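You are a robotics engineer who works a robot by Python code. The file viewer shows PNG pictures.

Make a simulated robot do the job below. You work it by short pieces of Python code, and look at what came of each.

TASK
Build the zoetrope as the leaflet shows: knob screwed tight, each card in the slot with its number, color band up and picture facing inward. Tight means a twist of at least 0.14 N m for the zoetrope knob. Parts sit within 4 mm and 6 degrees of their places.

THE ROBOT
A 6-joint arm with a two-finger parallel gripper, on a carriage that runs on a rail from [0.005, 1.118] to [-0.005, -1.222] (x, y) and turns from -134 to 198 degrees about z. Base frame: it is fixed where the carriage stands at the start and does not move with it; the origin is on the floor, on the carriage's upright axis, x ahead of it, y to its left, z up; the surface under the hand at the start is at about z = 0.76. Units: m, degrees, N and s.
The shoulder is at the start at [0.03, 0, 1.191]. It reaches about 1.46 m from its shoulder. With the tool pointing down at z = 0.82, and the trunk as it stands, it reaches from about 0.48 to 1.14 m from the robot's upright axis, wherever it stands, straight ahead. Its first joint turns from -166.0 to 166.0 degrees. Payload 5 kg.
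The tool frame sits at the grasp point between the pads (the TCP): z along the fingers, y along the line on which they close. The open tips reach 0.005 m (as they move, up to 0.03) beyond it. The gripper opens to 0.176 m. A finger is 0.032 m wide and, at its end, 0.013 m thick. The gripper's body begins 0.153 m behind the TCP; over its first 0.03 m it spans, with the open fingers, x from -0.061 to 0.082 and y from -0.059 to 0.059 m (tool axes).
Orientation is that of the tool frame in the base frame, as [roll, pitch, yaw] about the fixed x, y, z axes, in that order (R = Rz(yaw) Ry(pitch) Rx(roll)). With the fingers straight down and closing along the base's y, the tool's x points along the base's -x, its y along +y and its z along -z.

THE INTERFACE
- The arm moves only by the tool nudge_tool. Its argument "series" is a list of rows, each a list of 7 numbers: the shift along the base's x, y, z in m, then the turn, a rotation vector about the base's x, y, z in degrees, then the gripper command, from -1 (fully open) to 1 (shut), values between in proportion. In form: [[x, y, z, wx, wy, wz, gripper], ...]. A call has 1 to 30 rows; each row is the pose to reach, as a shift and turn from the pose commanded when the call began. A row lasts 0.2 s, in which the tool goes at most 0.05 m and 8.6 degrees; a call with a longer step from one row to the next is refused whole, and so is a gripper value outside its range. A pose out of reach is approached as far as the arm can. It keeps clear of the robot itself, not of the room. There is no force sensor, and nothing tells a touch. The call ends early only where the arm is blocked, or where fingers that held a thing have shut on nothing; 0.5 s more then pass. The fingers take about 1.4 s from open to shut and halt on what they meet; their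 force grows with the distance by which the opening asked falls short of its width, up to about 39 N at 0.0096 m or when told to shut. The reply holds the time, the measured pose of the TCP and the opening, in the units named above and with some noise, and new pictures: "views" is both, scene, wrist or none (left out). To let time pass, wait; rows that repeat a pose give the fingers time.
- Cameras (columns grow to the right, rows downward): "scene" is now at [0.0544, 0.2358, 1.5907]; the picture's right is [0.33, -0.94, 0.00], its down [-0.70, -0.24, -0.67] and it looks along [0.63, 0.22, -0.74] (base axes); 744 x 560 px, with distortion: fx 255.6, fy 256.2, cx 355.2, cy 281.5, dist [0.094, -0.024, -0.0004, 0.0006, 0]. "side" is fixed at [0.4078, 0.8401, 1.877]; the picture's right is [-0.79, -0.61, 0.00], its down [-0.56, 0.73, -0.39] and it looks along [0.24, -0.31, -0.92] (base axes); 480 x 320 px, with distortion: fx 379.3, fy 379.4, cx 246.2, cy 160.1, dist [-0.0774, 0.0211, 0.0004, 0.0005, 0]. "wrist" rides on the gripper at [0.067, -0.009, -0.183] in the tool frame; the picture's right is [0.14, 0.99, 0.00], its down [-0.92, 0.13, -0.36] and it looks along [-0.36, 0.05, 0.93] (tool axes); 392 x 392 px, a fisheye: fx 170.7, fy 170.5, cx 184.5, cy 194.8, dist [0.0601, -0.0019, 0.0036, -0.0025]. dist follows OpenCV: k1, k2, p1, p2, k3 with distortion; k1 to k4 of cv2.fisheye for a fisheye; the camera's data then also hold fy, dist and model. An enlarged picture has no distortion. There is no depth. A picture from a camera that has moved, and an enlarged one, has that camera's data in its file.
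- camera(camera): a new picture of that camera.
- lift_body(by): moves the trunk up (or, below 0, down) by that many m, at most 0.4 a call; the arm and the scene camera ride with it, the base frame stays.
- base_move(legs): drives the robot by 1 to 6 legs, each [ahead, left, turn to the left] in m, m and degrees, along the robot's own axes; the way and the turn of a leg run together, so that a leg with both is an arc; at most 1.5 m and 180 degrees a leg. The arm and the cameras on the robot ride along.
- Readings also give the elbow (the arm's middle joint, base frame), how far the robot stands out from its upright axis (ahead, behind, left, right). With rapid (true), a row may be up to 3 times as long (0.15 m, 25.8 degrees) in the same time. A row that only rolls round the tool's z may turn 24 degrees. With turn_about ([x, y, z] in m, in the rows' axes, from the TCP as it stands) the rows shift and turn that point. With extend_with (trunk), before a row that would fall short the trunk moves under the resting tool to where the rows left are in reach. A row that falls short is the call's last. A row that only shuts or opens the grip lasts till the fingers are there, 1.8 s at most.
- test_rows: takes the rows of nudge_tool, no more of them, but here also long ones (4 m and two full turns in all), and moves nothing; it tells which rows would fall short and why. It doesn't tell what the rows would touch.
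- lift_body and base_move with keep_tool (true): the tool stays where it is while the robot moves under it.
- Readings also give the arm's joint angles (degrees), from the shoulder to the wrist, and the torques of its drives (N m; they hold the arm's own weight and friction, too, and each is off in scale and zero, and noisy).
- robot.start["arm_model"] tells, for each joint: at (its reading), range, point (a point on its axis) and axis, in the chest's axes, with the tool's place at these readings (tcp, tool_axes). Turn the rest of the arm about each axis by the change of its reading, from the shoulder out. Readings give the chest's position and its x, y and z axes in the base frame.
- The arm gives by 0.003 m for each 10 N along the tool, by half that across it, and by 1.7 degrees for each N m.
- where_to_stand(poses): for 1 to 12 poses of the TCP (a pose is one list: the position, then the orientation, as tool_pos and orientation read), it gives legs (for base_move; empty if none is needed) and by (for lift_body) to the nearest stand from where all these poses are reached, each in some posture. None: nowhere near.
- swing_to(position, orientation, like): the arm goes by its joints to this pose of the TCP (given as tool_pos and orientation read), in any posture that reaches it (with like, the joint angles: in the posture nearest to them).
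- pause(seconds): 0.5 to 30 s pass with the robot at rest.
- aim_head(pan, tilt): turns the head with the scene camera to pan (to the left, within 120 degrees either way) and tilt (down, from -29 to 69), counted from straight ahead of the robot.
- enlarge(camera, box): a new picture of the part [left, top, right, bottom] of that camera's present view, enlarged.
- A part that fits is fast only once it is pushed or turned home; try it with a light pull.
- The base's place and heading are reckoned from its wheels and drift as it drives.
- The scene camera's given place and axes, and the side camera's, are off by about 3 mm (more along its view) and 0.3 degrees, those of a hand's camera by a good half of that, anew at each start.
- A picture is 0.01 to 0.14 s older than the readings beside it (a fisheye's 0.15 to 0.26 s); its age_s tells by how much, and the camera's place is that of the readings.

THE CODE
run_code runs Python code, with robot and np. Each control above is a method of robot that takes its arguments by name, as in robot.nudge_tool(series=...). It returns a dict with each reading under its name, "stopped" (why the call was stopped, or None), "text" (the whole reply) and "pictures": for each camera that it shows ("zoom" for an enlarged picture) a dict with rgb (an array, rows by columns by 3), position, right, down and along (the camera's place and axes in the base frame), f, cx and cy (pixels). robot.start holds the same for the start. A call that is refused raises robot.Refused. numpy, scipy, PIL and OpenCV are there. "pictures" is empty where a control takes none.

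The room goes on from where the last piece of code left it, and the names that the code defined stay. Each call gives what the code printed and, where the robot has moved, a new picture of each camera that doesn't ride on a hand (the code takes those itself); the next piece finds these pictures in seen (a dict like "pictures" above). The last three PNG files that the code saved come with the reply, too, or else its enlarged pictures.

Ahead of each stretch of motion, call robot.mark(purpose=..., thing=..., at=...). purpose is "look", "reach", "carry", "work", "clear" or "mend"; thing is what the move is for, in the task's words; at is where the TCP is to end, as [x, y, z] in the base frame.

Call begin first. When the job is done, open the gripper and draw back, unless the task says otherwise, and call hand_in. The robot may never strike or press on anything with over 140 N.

Request:
begin()

```text
The code runs in /workdir/runs/start0.
clock: 0.0
tool_pos: [0.5625, 0.3489, 1.1083]
orientation: [180.0, -0.1, 180.0]
finger_gap: 0.1761
joint angles: [-33.2, 23.2, 0.0, 116.3, 0.0, 40.4, 33.2]
joint torques: [-2.7, -32.59, 1.77, -15.65, -0.1, 0.12, 0.35]
elbow: [0.2794, 0.163, 1.7702]
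trunk travel left (down, up): [-0.158, 0.192]
robot x, y, heading: [-0.002, -0.0055, 0.5]
stands out: [0.635, 0.247, 1.349, 1.452]
chest position: [0.0006, -0.0004, 1.19]
chest axes: [[1.0, 0.0, 0.0], [0.0, 1.0, 0.0], [0.0, 0.0, 1.0]]
head pan, tilt: [19.1, 48.0]
at 0 s; pictures: scene, side
```

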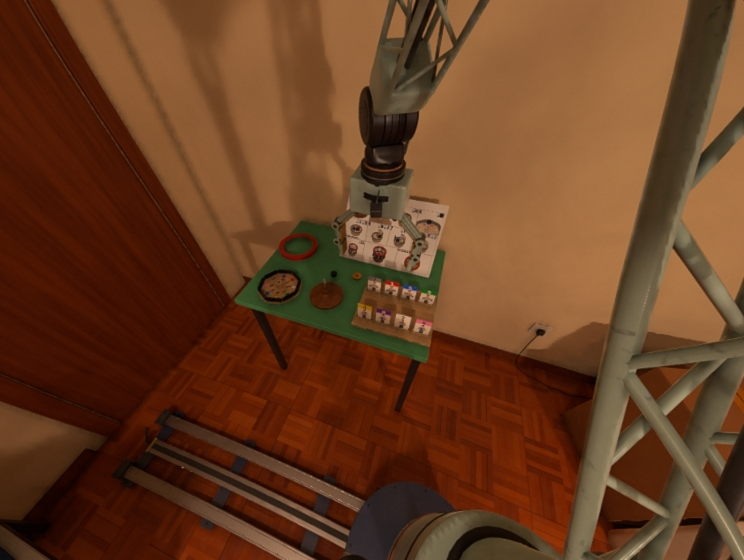

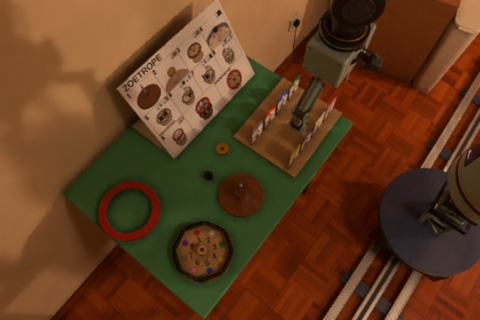

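```python
from PIL import Image
import cv2, json
def save(p,name,scale=1):
    im=Image.fromarray(p['rgb'])
    if scale!=1: im=im.resize((int(im.width*scale),int(im.height*scale)),Image.LANCZOS)
    im.save(name)
print(robot.start.keys())
print(robot.start['arm_model'])
r=robot.enlarge(camera='side',box=[110,0,270,160])
print(r['text'])
p=r['pictures']['zoom']; print({k:v for k,v in p.items() if k!='rgb'},p['rgb'].shape)
save(p,'a.png')
r=robot.enlarge(camera='scene',box=[330,180,454,290])
save(r['pictures']['zoom'],'b.png')
r=robot.camera(camera='wrist')
save(r['pictures']['wrist'],'c.png',2)
print({k:v for k,v in r['pictures']['wrist'].items() if k!='rgb'})
```

```text
dict_keys(['stopped', 'text', 'clock', 'tool_pos', 'orientation', 'finger_gap', 'joint angles', 'joint torques', 'elbow', 'trunk travel left (down, up)', 'robot x, y, heading', 'stands out', 'chest position', 'chest axes', 'head pan, tilt', 'pictures', 'arm_model'])
{'at': [-33.2, 23.23, 0.0, 116.34, 0.0, 40.44, 33.19], 'range': [[-164.0, 164.0], [-84.0, 118.0], [0.0, 0.0], [2.0, 147.0], [-164.0, 164.0], [-115.0, 115.0], [-172.0, 172.0]], 'point': [[0.03, 0.0, -0.178], [0.03, 0.0, 0.0], [0.0943, 0.0421, 0.1791], [0.279, 0.1629, 0.5792], [0.3894, 0.2351, 0.4938], [0.563, 0.3487, 0.2503], [0.563, 0.3487, 0.1803]], 'axis': [[0.0, 0.0, -1.0], [-0.5475, 0.8368, 0.0], [0.0, 0.0, 0.0], [-0.5475, 0.8368, 0.0], [0.5427, 0.3551, -0.7612], [-0.5475, 0.8368, 0.0], [-0.0001, -0.0001, -1.0]], 'slides': [False, False, False, False, False, False, False], 'tcp': [0.5629, 0.3487, -0.0827], 'tool_axes': [[-1.0, -0.0001, 0.0001], [-0.0001, 1.0, -0.0001], [-0.0001, -0.0001, -1.0]]}
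1.95 times; it has an f, cx and cy of its own
{'position': array([0.4078, 0.8401, 1.877 ]), 'right': array([-0.791 , -0.6118,  0.    ]), 'down': array([-0.5623,  0.7271, -0.3938]), 'along': array([ 0.2409, -0.3115, -0.9192]), 'f': 740.9, 'cx': 352.5, 'cy': 320.1, 'age_s': 0.034} (320, 480, 3)
{'position': array([0.495 , 0.3386, 1.2917]), 'right': array([-0.14  ,  0.9902, -0.001 ]), 'down': array([0.9231, 0.1309, 0.3615]), 'along': array([ 0.3581,  0.0498, -0.9323]), 'f': 170.7, 'cx': 184.5, 'cy': 194.8, 'fy': 170.5, 'dist': array([ 0.0601, -0.0019,  0.0036, -0.0025]), 'model': 'fisheye', 'age_s': 0.18}
at 0 s; pictures: a.png, b.png, c.png
```

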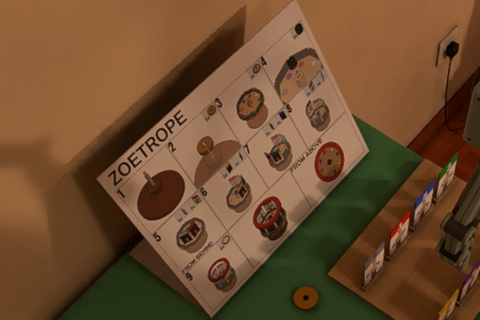

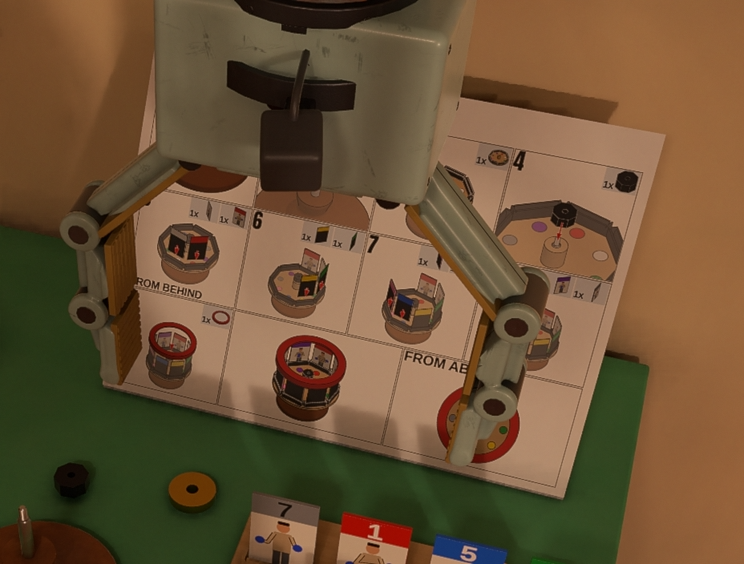

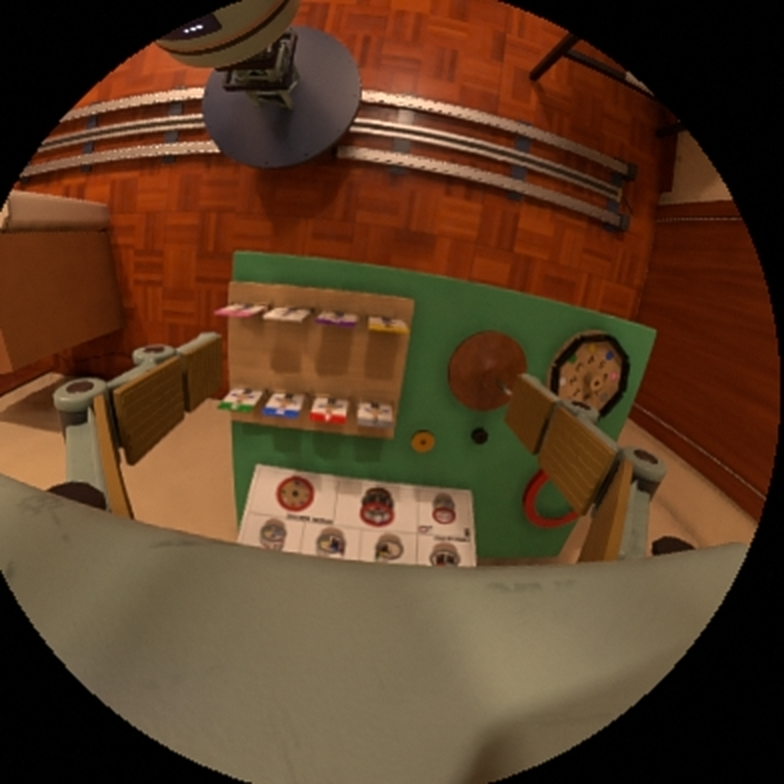

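```python
def zoom(cam,box,name=None,scale=1):
    r=robot.enlarge(camera=cam,box=[float(b) for b in box])
    p=r['pictures']['zoom']
    if name: save(p,name,scale)
    return p
z1=zoom('side',[120,55,200,108],'a.png',2)
z2=zoom('side',[170,15,250,68],'b.png',2)
z3=zoom('side',[145,75,225,128],'c.png',2)
```

```text
at 0 s; pictures: a.png, b.png, c.png
```

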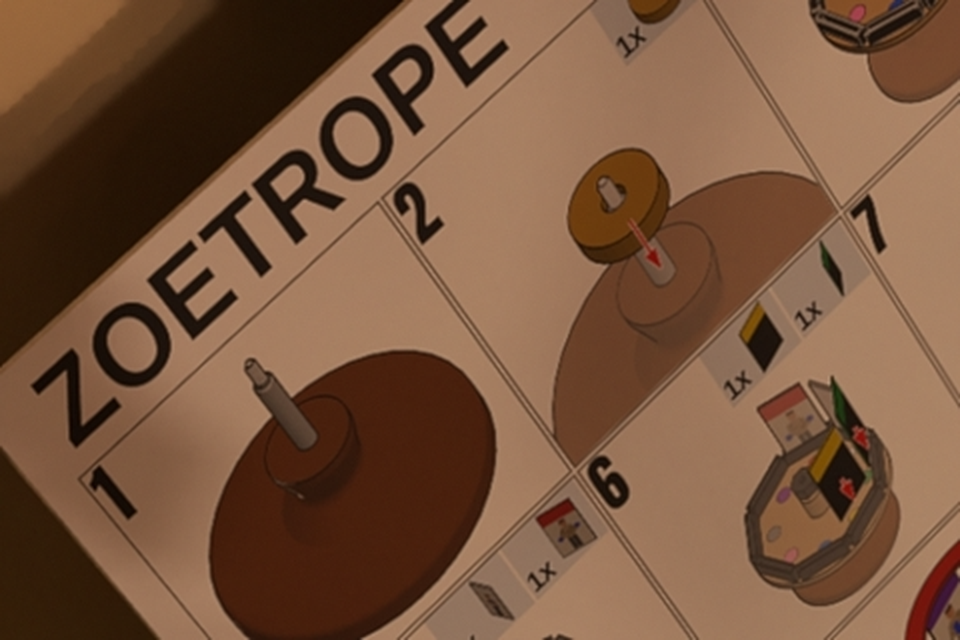

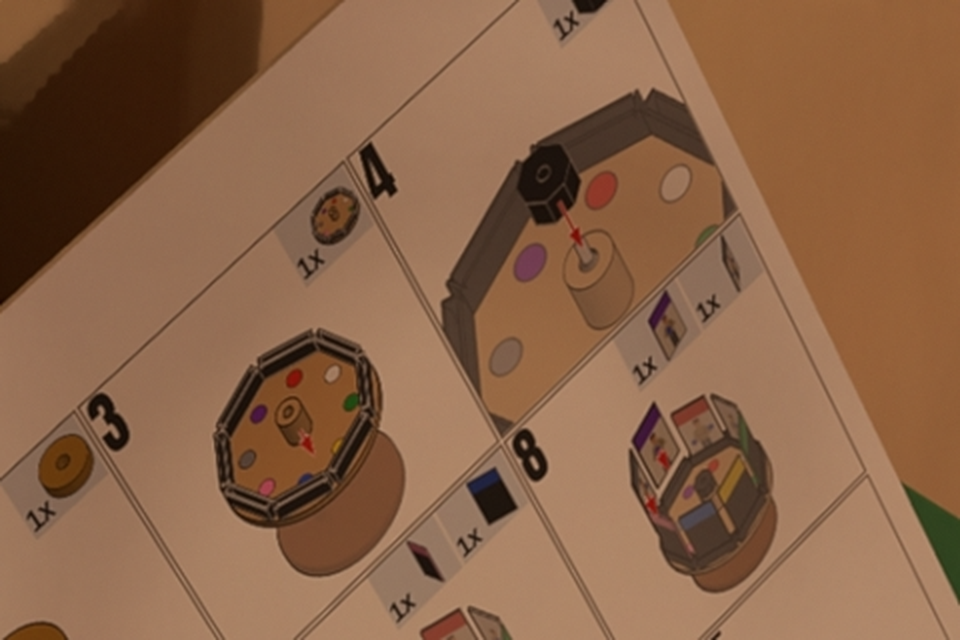

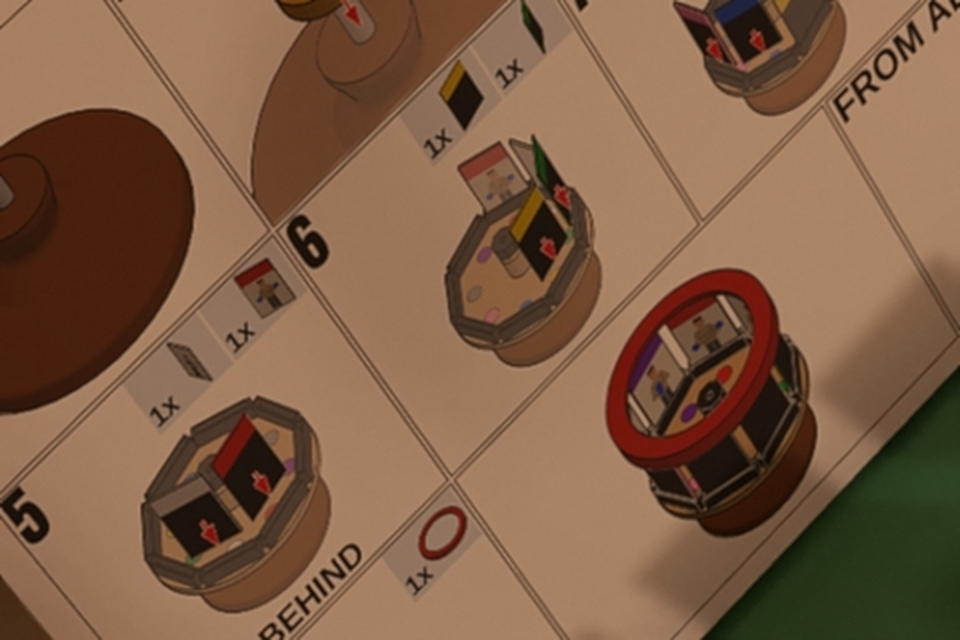

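```python
s1=zoom('scene',[245,225,369,318],'a.png',2)
s2=zoom('scene',[330,255,454,348],'b.png',2)
s3=zoom('side',[160,215,250,290],'c.png',2)
for s in (s1,s2,s3): print({k:v for k,v in s.items() if k!='rgb'})
```

```text
{'position': array([0.0544, 0.2358, 1.5907]), 'right': array([ 0.3279, -0.9447,  0.    ]), 'down': array([-0.7024, -0.2438, -0.6687]), 'along': array([ 0.6317,  0.2193, -0.7435]), 'f': 1555.1, 'cx': 660.2, 'cy': 342.1, 'age_s': 0.034}
{'position': array([0.0544, 0.2358, 1.5907]), 'right': array([ 0.3279, -0.9447,  0.    ]), 'down': array([-0.7024, -0.2438, -0.6687]), 'along': array([ 0.6317,  0.2193, -0.7435]), 'f': 1551.1, 'cx': 152.9, 'cy': 162.2, 'age_s': 0.034}
{'position': array([0.4078, 0.8401, 1.877 ]), 'right': array([-0.791 , -0.6118,  0.    ]), 'down': array([-0.5623,  0.7271, -0.3938]), 'along': array([ 0.2409, -0.3115, -0.9192]), 'f': 1585.7, 'cx': 414.6, 'cy': -229.9, 'age_s': 0.034}
at 0 s; pictures: a.png, b.png, c.png
```

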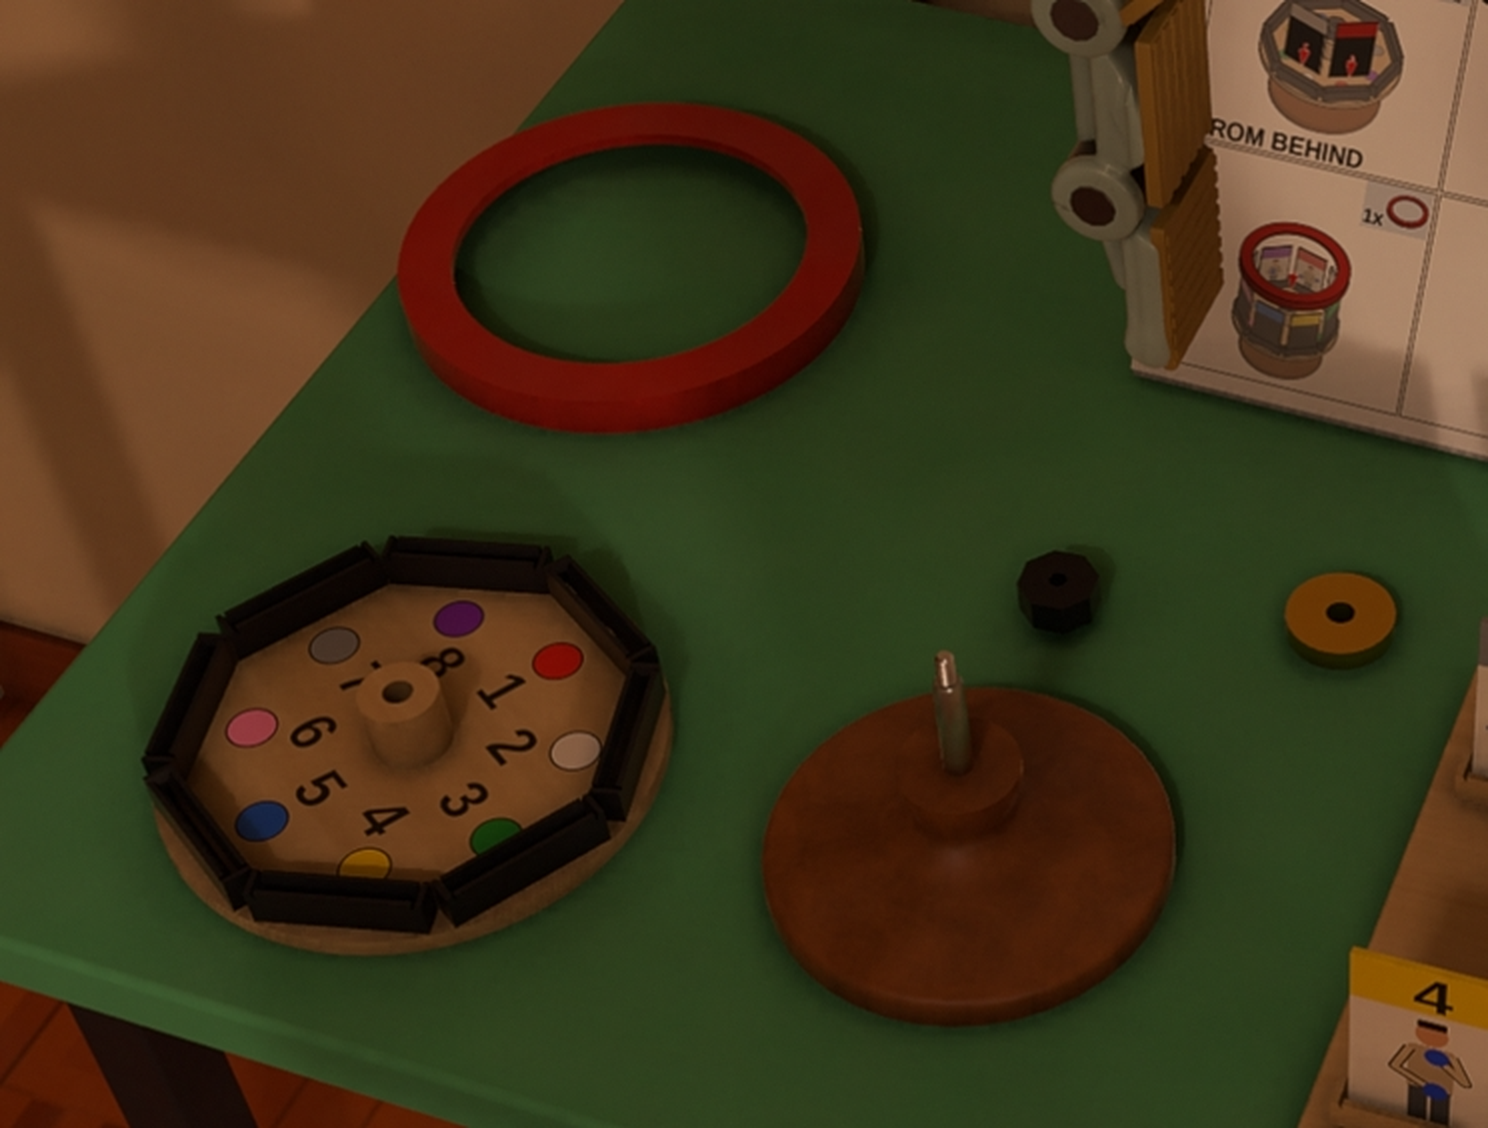

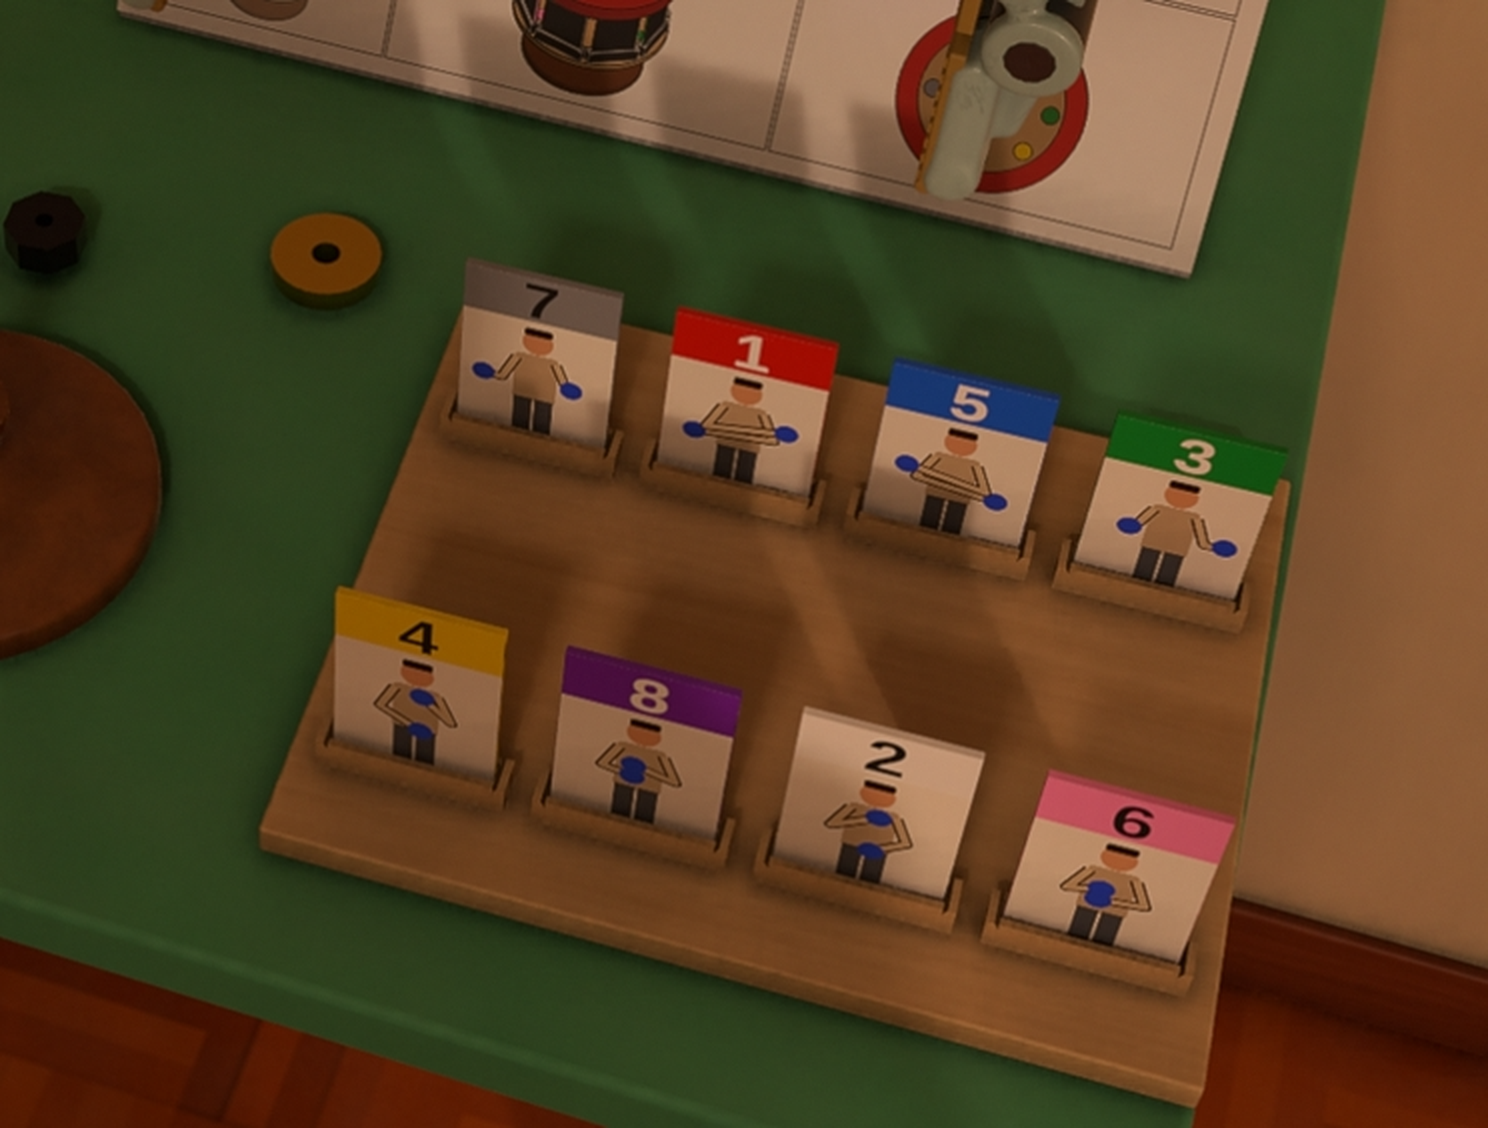

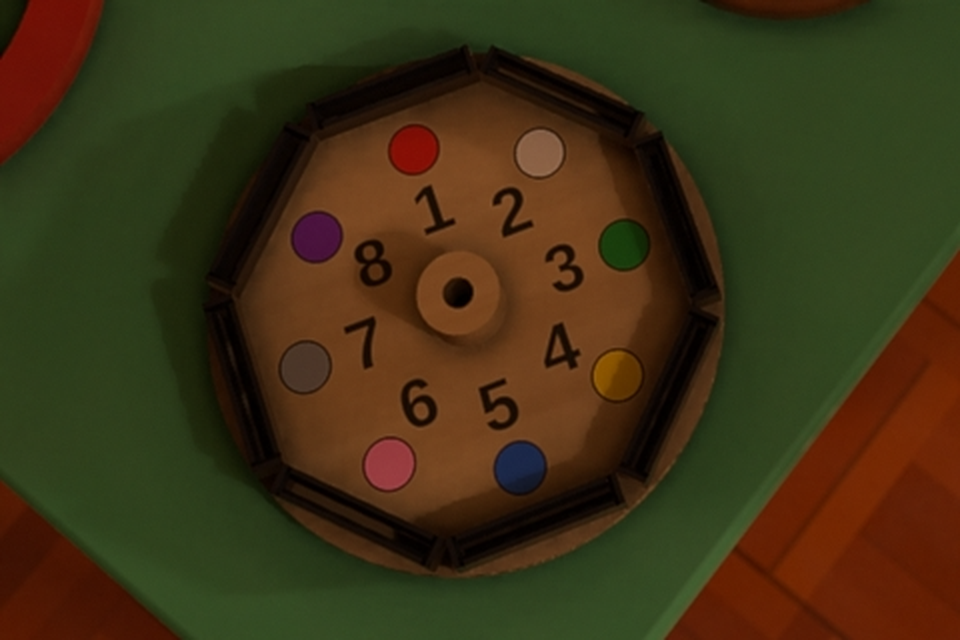

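```python
from scipy.spatial.transform import Rotation as Rot
from scipy.optimize import least_squares
def axes(p): return np.array([p['right'],p['down'],p['along']],float)
def ray(p,u,v):
    f=p['f']; fy=p.get('fy',f)
    x=(u-p['cx'])/f; y=(v-p['cy'])/fy
    if p.get('dist') is not None:
        K=np.array([[f,0,p['cx']],[0,fy,p['cy']],[0,0,1.]])
        if p.get('model')=='fisheye':
            x,y=cv2.fisheye.undistortPoints(np.array([[[u,v]]],float),K,np.array(p['dist'],float))[0,0]
        else:
            x,y=cv2.undistortPoints(np.array([[[u,v]]],float),K,np.array(p['dist'],float))[0,0]
    d=np.linalg.solve(axes(p),np.array([x,y,1.]))
    return np.array(p['position'],float),d/np.linalg.norm(d)
def proj(p,X):
    X=np.atleast_2d(np.array(X,float))
    c=(X-np.array(p['position']))@axes(p).T
    f=p['f']; fy=p.get('fy',f)
    if p.get('dist') is not None:
        K=np.array([[f,0,p['cx']],[0,fy,p['cy']],[0,0,1.]])
        if p.get('model')=='fisheye':
            return cv2.fisheye.projectPoints(c.reshape(-1,1,3),np.zeros(3),np.zeros(3),K,np.array(p['dist'],float))[0].reshape(-1,2)
        return cv2.projectPoints(c.reshape(-1,1,3),np.zeros(3),np.zeros(3),K,np.array(p['dist'],float))[0].reshape(-1,2)
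    return np.stack([p['cx']+f*c[:,0]/c[:,2],p['cy']+fy*c[:,1]/c[:,2]],1)
def onz(p,u,v,z):
    o,d=ray(p,u,v); return o+d*(z-o[2])/d[2]
def tri(*obs):
    A=np.zeros((3,3));b=np.zeros(3);rs=[]
    for p,u,v in obs:
        o,d=ray(p,u,v);M=np.eye(3)-np.outer(d,d);A+=M;b+=M@o;rs.append((o,M))
    X=np.linalg.solve(A,b)
    return X,[round(float(np.linalg.norm(M@(X-o))*1000),2) for o,M in rs]
def bright(p,name,scale=2,gamma=0.6,crop=None):
    a=(255*(p['rgb']/255.)**gamma).astype(np.uint8)
    if crop: a=a[crop[1]:crop[3],crop[0]:crop[2]]
    a=cv2.resize(a,None,fx=scale,fy=scale,interpolation=cv2.INTER_CUBIC)
    Image.fromarray(a).save(name)
np.set_printoptions(precision=4,suppress=True,linewidth=150)
d1=zoom('side',[190,135,270,188]); bright(d1,'a.png')
d2=zoom('side',[200,168,280,221]); bright(d2,'b.png')
d3=zoom('side',[80,175,185,245]); bright(d3,'c.png')
for s in (d1,d2,d3): print({k:v for k,v in s.items() if k in('f','cx','cy')})
```

```text
{'f': 2271.5, 'cx': 337.4, 'cy': 151.7}
{'f': 2269.0, 'cx': 277.4, 'cy': -46.4}
{'f': 1686.0, 'cx': 752.5, 'cy': -65.4}
at 0 s; pictures: a.png, b.png, c.png
```

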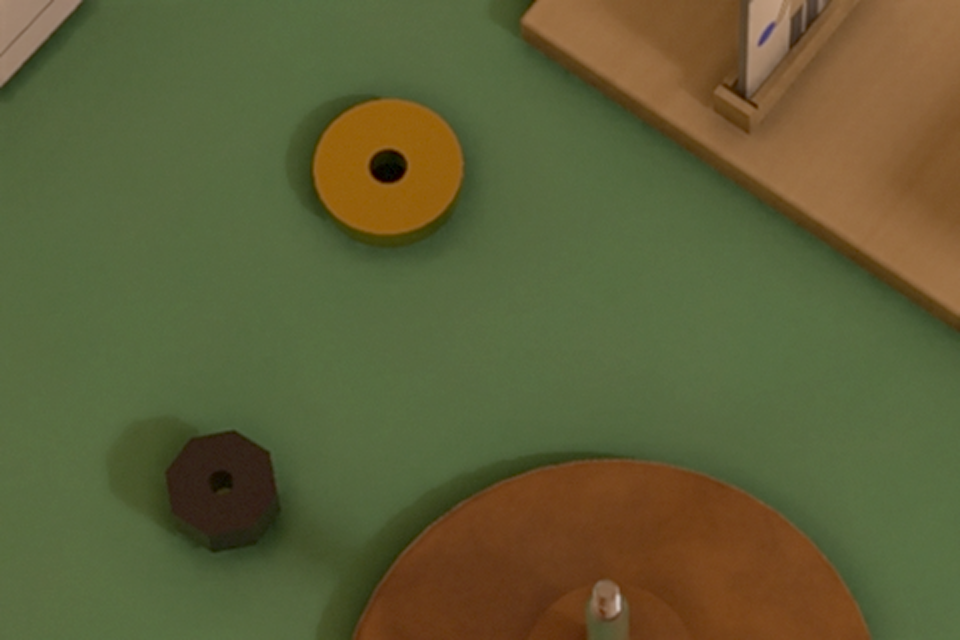

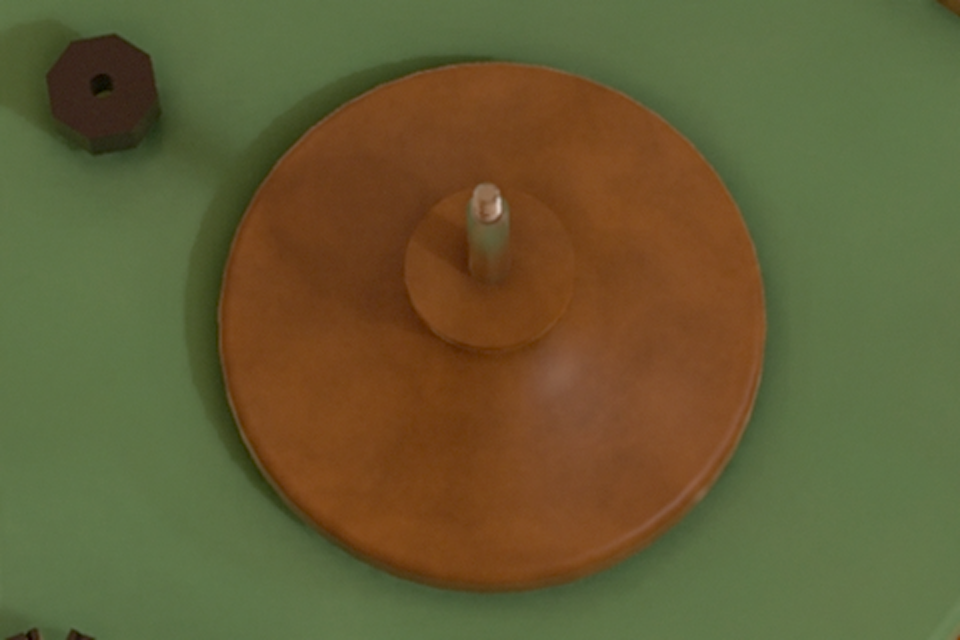

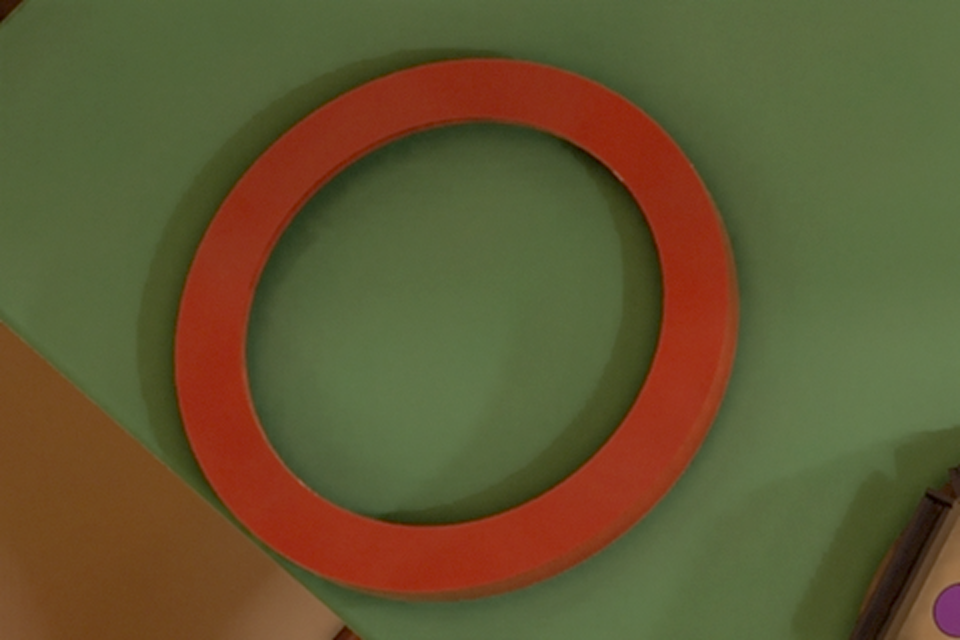

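```python
def H(p,U,V,s=2,o=(0,0)): return (p,(U+.5)/s-.5+o[0],(V+.5)/s-.5+o[1])
F={}
F['washer']=[H(s1,1340,612),H(d1,388,166)]
F['knob']=[H(s1,1058,579),H(d1,221,482)]
F['pin']=[H(s1,944.5,656),H(d2,486,193)]
F['hub']=[H(s1,397,691),H(s3,458,293)]
F['red']=[H(s1,558,661),H(s3,414,149)]
F['white']=[H(s1,576,751),H(s3,540,153)]
F['blue']=[H(s1,262,820),H(s3,520,468)]
F['pink']=[H(s1,252,727),H(s3,389,464)]
F['grey']=[H(s1,334,645),H(s3,305,367)]
F['purple']=[H(s1,459,619),H(s3,317,237)]
for k,v in F.items(): print(k,*tri(*v))
e1=zoom('side',[230,85,310,150]); bright(e1,'a.png')
e2=zoom('side',[270,105,360,180]); bright(e2,'b.png')
e3=zoom('scene',[305,260,367,307]); bright(e3,'c.png'); print(e3['f'])
```

```text
washer [0.7823 0.4816 0.7752] [0.5, 0.5]
knob [0.7569 0.5802 0.7837] [0.55, 0.55]
pin [0.641  0.5655 0.8674] [0.51, 0.51]
hub [0.6217 0.768  0.7971] [0.45, 0.45]
red [0.671  0.7379 0.7723] [0.35, 0.35]
white [0.6355 0.7118 0.7719] [0.54, 0.54]
blue [0.5725 0.7979 0.7721] [0.6, 0.6]
pink [0.6082 0.824  0.7721] [0.44, 0.44]
grey [0.6517 0.8174 0.7723] [0.34, 0.34]
purple [0.6777 0.7817 0.7721] [0.4, 0.4]
3075.3
at 0 s; pictures: a.png, b.png, c.png
```

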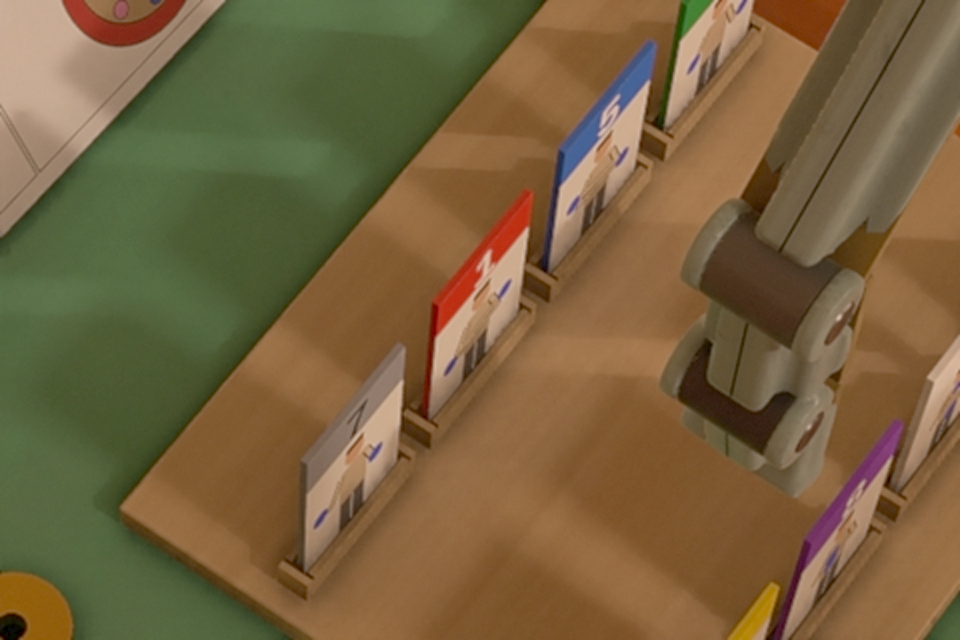

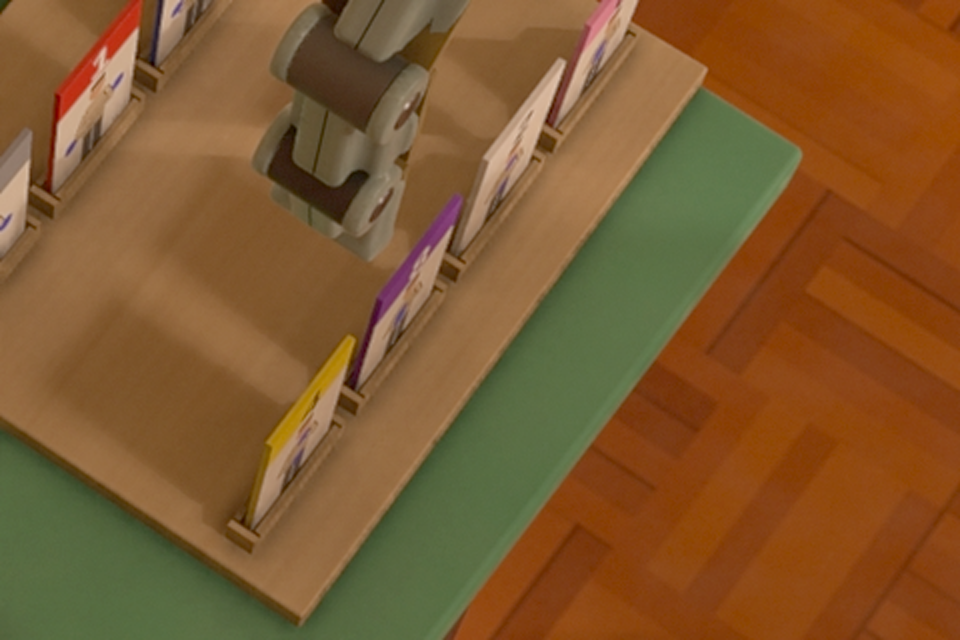

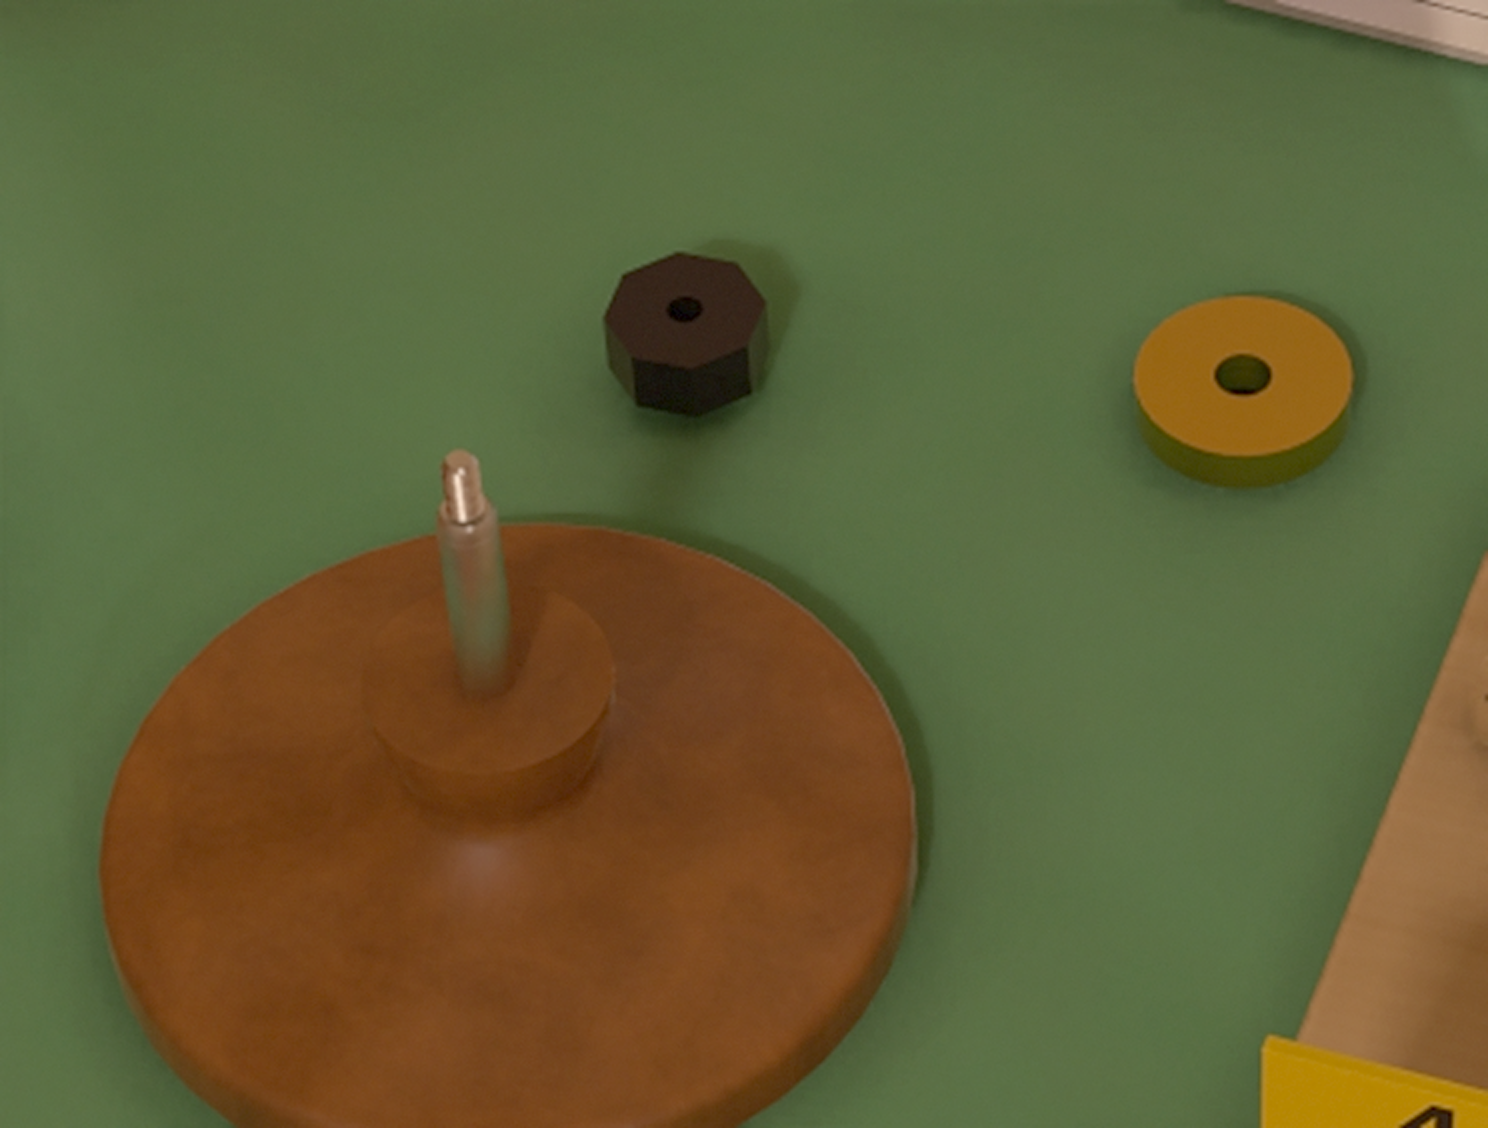

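```python
def Z(p,U,V,z,s=2): return onz(*H(p,U,V,s),z)
def zat(p,U,V,xy,s=2):
    o,d=ray(*H(p,U,V,s)); t=np.dot(np.array(xy[:2])-o[:2],d[:2])/np.dot(d[:2],d[:2]); return o+t*d
n=np.linalg.norm
print('washer D',n(Z(e3,1134,376,.7752)-Z(e3,1352,376,.7752)),'hole',n(Z(e3,1214,374,.7752)-Z(e3,1272,374,.7752)))
a=Z(e3,1243,456,.7752); print('washer bottom',zat(e3,1243,487,a))
kn=[Z(e3,*q,.7837) for q in [(679,252),(736,263),(766,303),(749,347),(692,368),(632,357),(604,318),(622,275)]]
kc=np.mean(kn,0);print(kc,[ (round(n(k-kc),4),round(np.degrees(np.arctan2(*(k-kc)[1::-1]))%45,1)) for k in kn])
print('knob hole',n(Z(e3,667,309,.7837)-Z(e3,703,309,.7837)),'bottom',zat(e3,695,415,kn[4]),zat(e3,636,404,kn[5]))
pin=[0.641,0.5655]
print('pin top',zat(e3,460,462,pin),'shoulder',zat(e3,467,515,pin),'foot',zat(e3,487,676,pin))
print('pin d',n(Z(e3,443,480,.862)-Z(e3,480,478,.862)),n(Z(e3,441,550,.845)-Z(e3,501,545,.845)))
print('boss',n(Z(e3,361,680,.81)-Z(e3,615,672,.81)))
print('hub d',n(Z(s3,416,293,.7971)-Z(s3,500,293,.7971)),'hole',n(Z(s3,442,293,.7971)-Z(s3,474,293,.7971)))
print('drum d',n(Z(s3,209,320,.772)-Z(s3,725,310,.772)))
C={}
C[7]=[[H(s2,467,260),H(e1,303,463)],[H(s2,624,293),H(e1,402,345)]]
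C[1]=[[H(s2,678,309),H(e1,434,305)],[H(s2,838,343),H(e1,530,191)]]
C[5]=[[H(s2,895,360),H(e1,561,152)],[H(s2,1060,395),H(e1,653,42)]]
C[4]=[[H(s2,337,590),H(e2,268,446)],[H(s2,508,629),H(e2,352,337)]]
C[8]=[[H(s2,567,649),H(e2,379,301)],[H(s2,742,690),H(e2,459,196)]]
C[2]=[[H(s2,804,709),H(e2,485,161)],[H(s2,985,752),H(e2,562,60)]]
for k,v in C.items():
    a,ea=tri(*v[0]);b,eb=tri(*v[1]);print(k,a,b,ea,eb,(a+b)/2,n(a-b),np.degrees(np.arctan2(*(a-b)[1::-1])))
g1=zoom('scene',[325,205,387,265]); bright(g1,'a.png')
g2=zoom('scene',[385,215,447,275]); bright(g2,'b.png')
g3=zoom('side',[270,30,400,135]); bright(g3,'c.png')
```

```text
washer D 0.03969175171136686 hole 0.01056334502626916
washer bottom [0.7635 0.4746 0.7669]
[0.7569 0.5797 0.7837] [(np.float64(0.0149), np.float64(26.6)), (np.float64(0.0148), np.float64(28.2)), (np.float64(0.0148), np.float64(26.1)), (np.float64(0.0152), np.float64(26.7)), (np.float64(0.0146), np.float64(27.3)), (np.float64(0.0147), np.float64(27.0)), (np.float64(0.0147), np.float64(26.9)), (np.float64(0.015), np.float64(27.6))]
knob hole 0.006551866475746499 bottom [0.7438 0.5732 0.7713] [0.7428 0.5844 0.7713]
pin top [0.6412 0.5651 0.8673] shoulder [0.6412 0.5651 0.8547] foot [0.6411 0.5654 0.8149]
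pin d 0.005909431736781367 0.009714324640433097
boss 0.04227506713306281
hub d 0.028247179598937893 hole 0.010760830323404882
drum d 0.17695366450549727
7 [0.7173 0.4115 0.8611] [0.7179 0.36   0.8626] [0.56, 0.56] [1.13, 1.13] [0.7176 0.3857 0.8619] 0.051573996142093355 90.74831753635698
1 [0.7187 0.342  0.8611] [0.7189 0.2908 0.8632] [0.73, 0.73] [1.05, 1.05] [0.7188 0.3164 0.8621] 0.051204176893121275 90.21553598494027
5 [0.7199 0.2724 0.8613] [0.7203 0.2213 0.8632] [0.69, 0.69] [1.0, 1.0] [0.7201 0.2468 0.8623] 0.051095785936042526 90.439431084529
4 [0.5783 0.4086 0.8603] [0.579  0.357  0.8625] [0.63, 0.63] [1.18, 1.18] [0.5787 0.3828 0.8614] 0.05167277517507869 90.83960806856064
8 [0.5795 0.3389 0.8606] [0.5804 0.2877 0.8626] [0.82, 0.82] [1.09, 1.09] [0.5799 0.3133 0.8616] 0.05129309551608111 90.92412736493314
2 [0.581  0.2695 0.861 ] [0.5818 0.2182 0.8628] [0.91, 0.91] [1.16, 1.16] [0.5814 0.2439 0.8619] 0.05125433952185316 90.92981867270395
at 0 s; pictures: a.png, b.png, c.png
```

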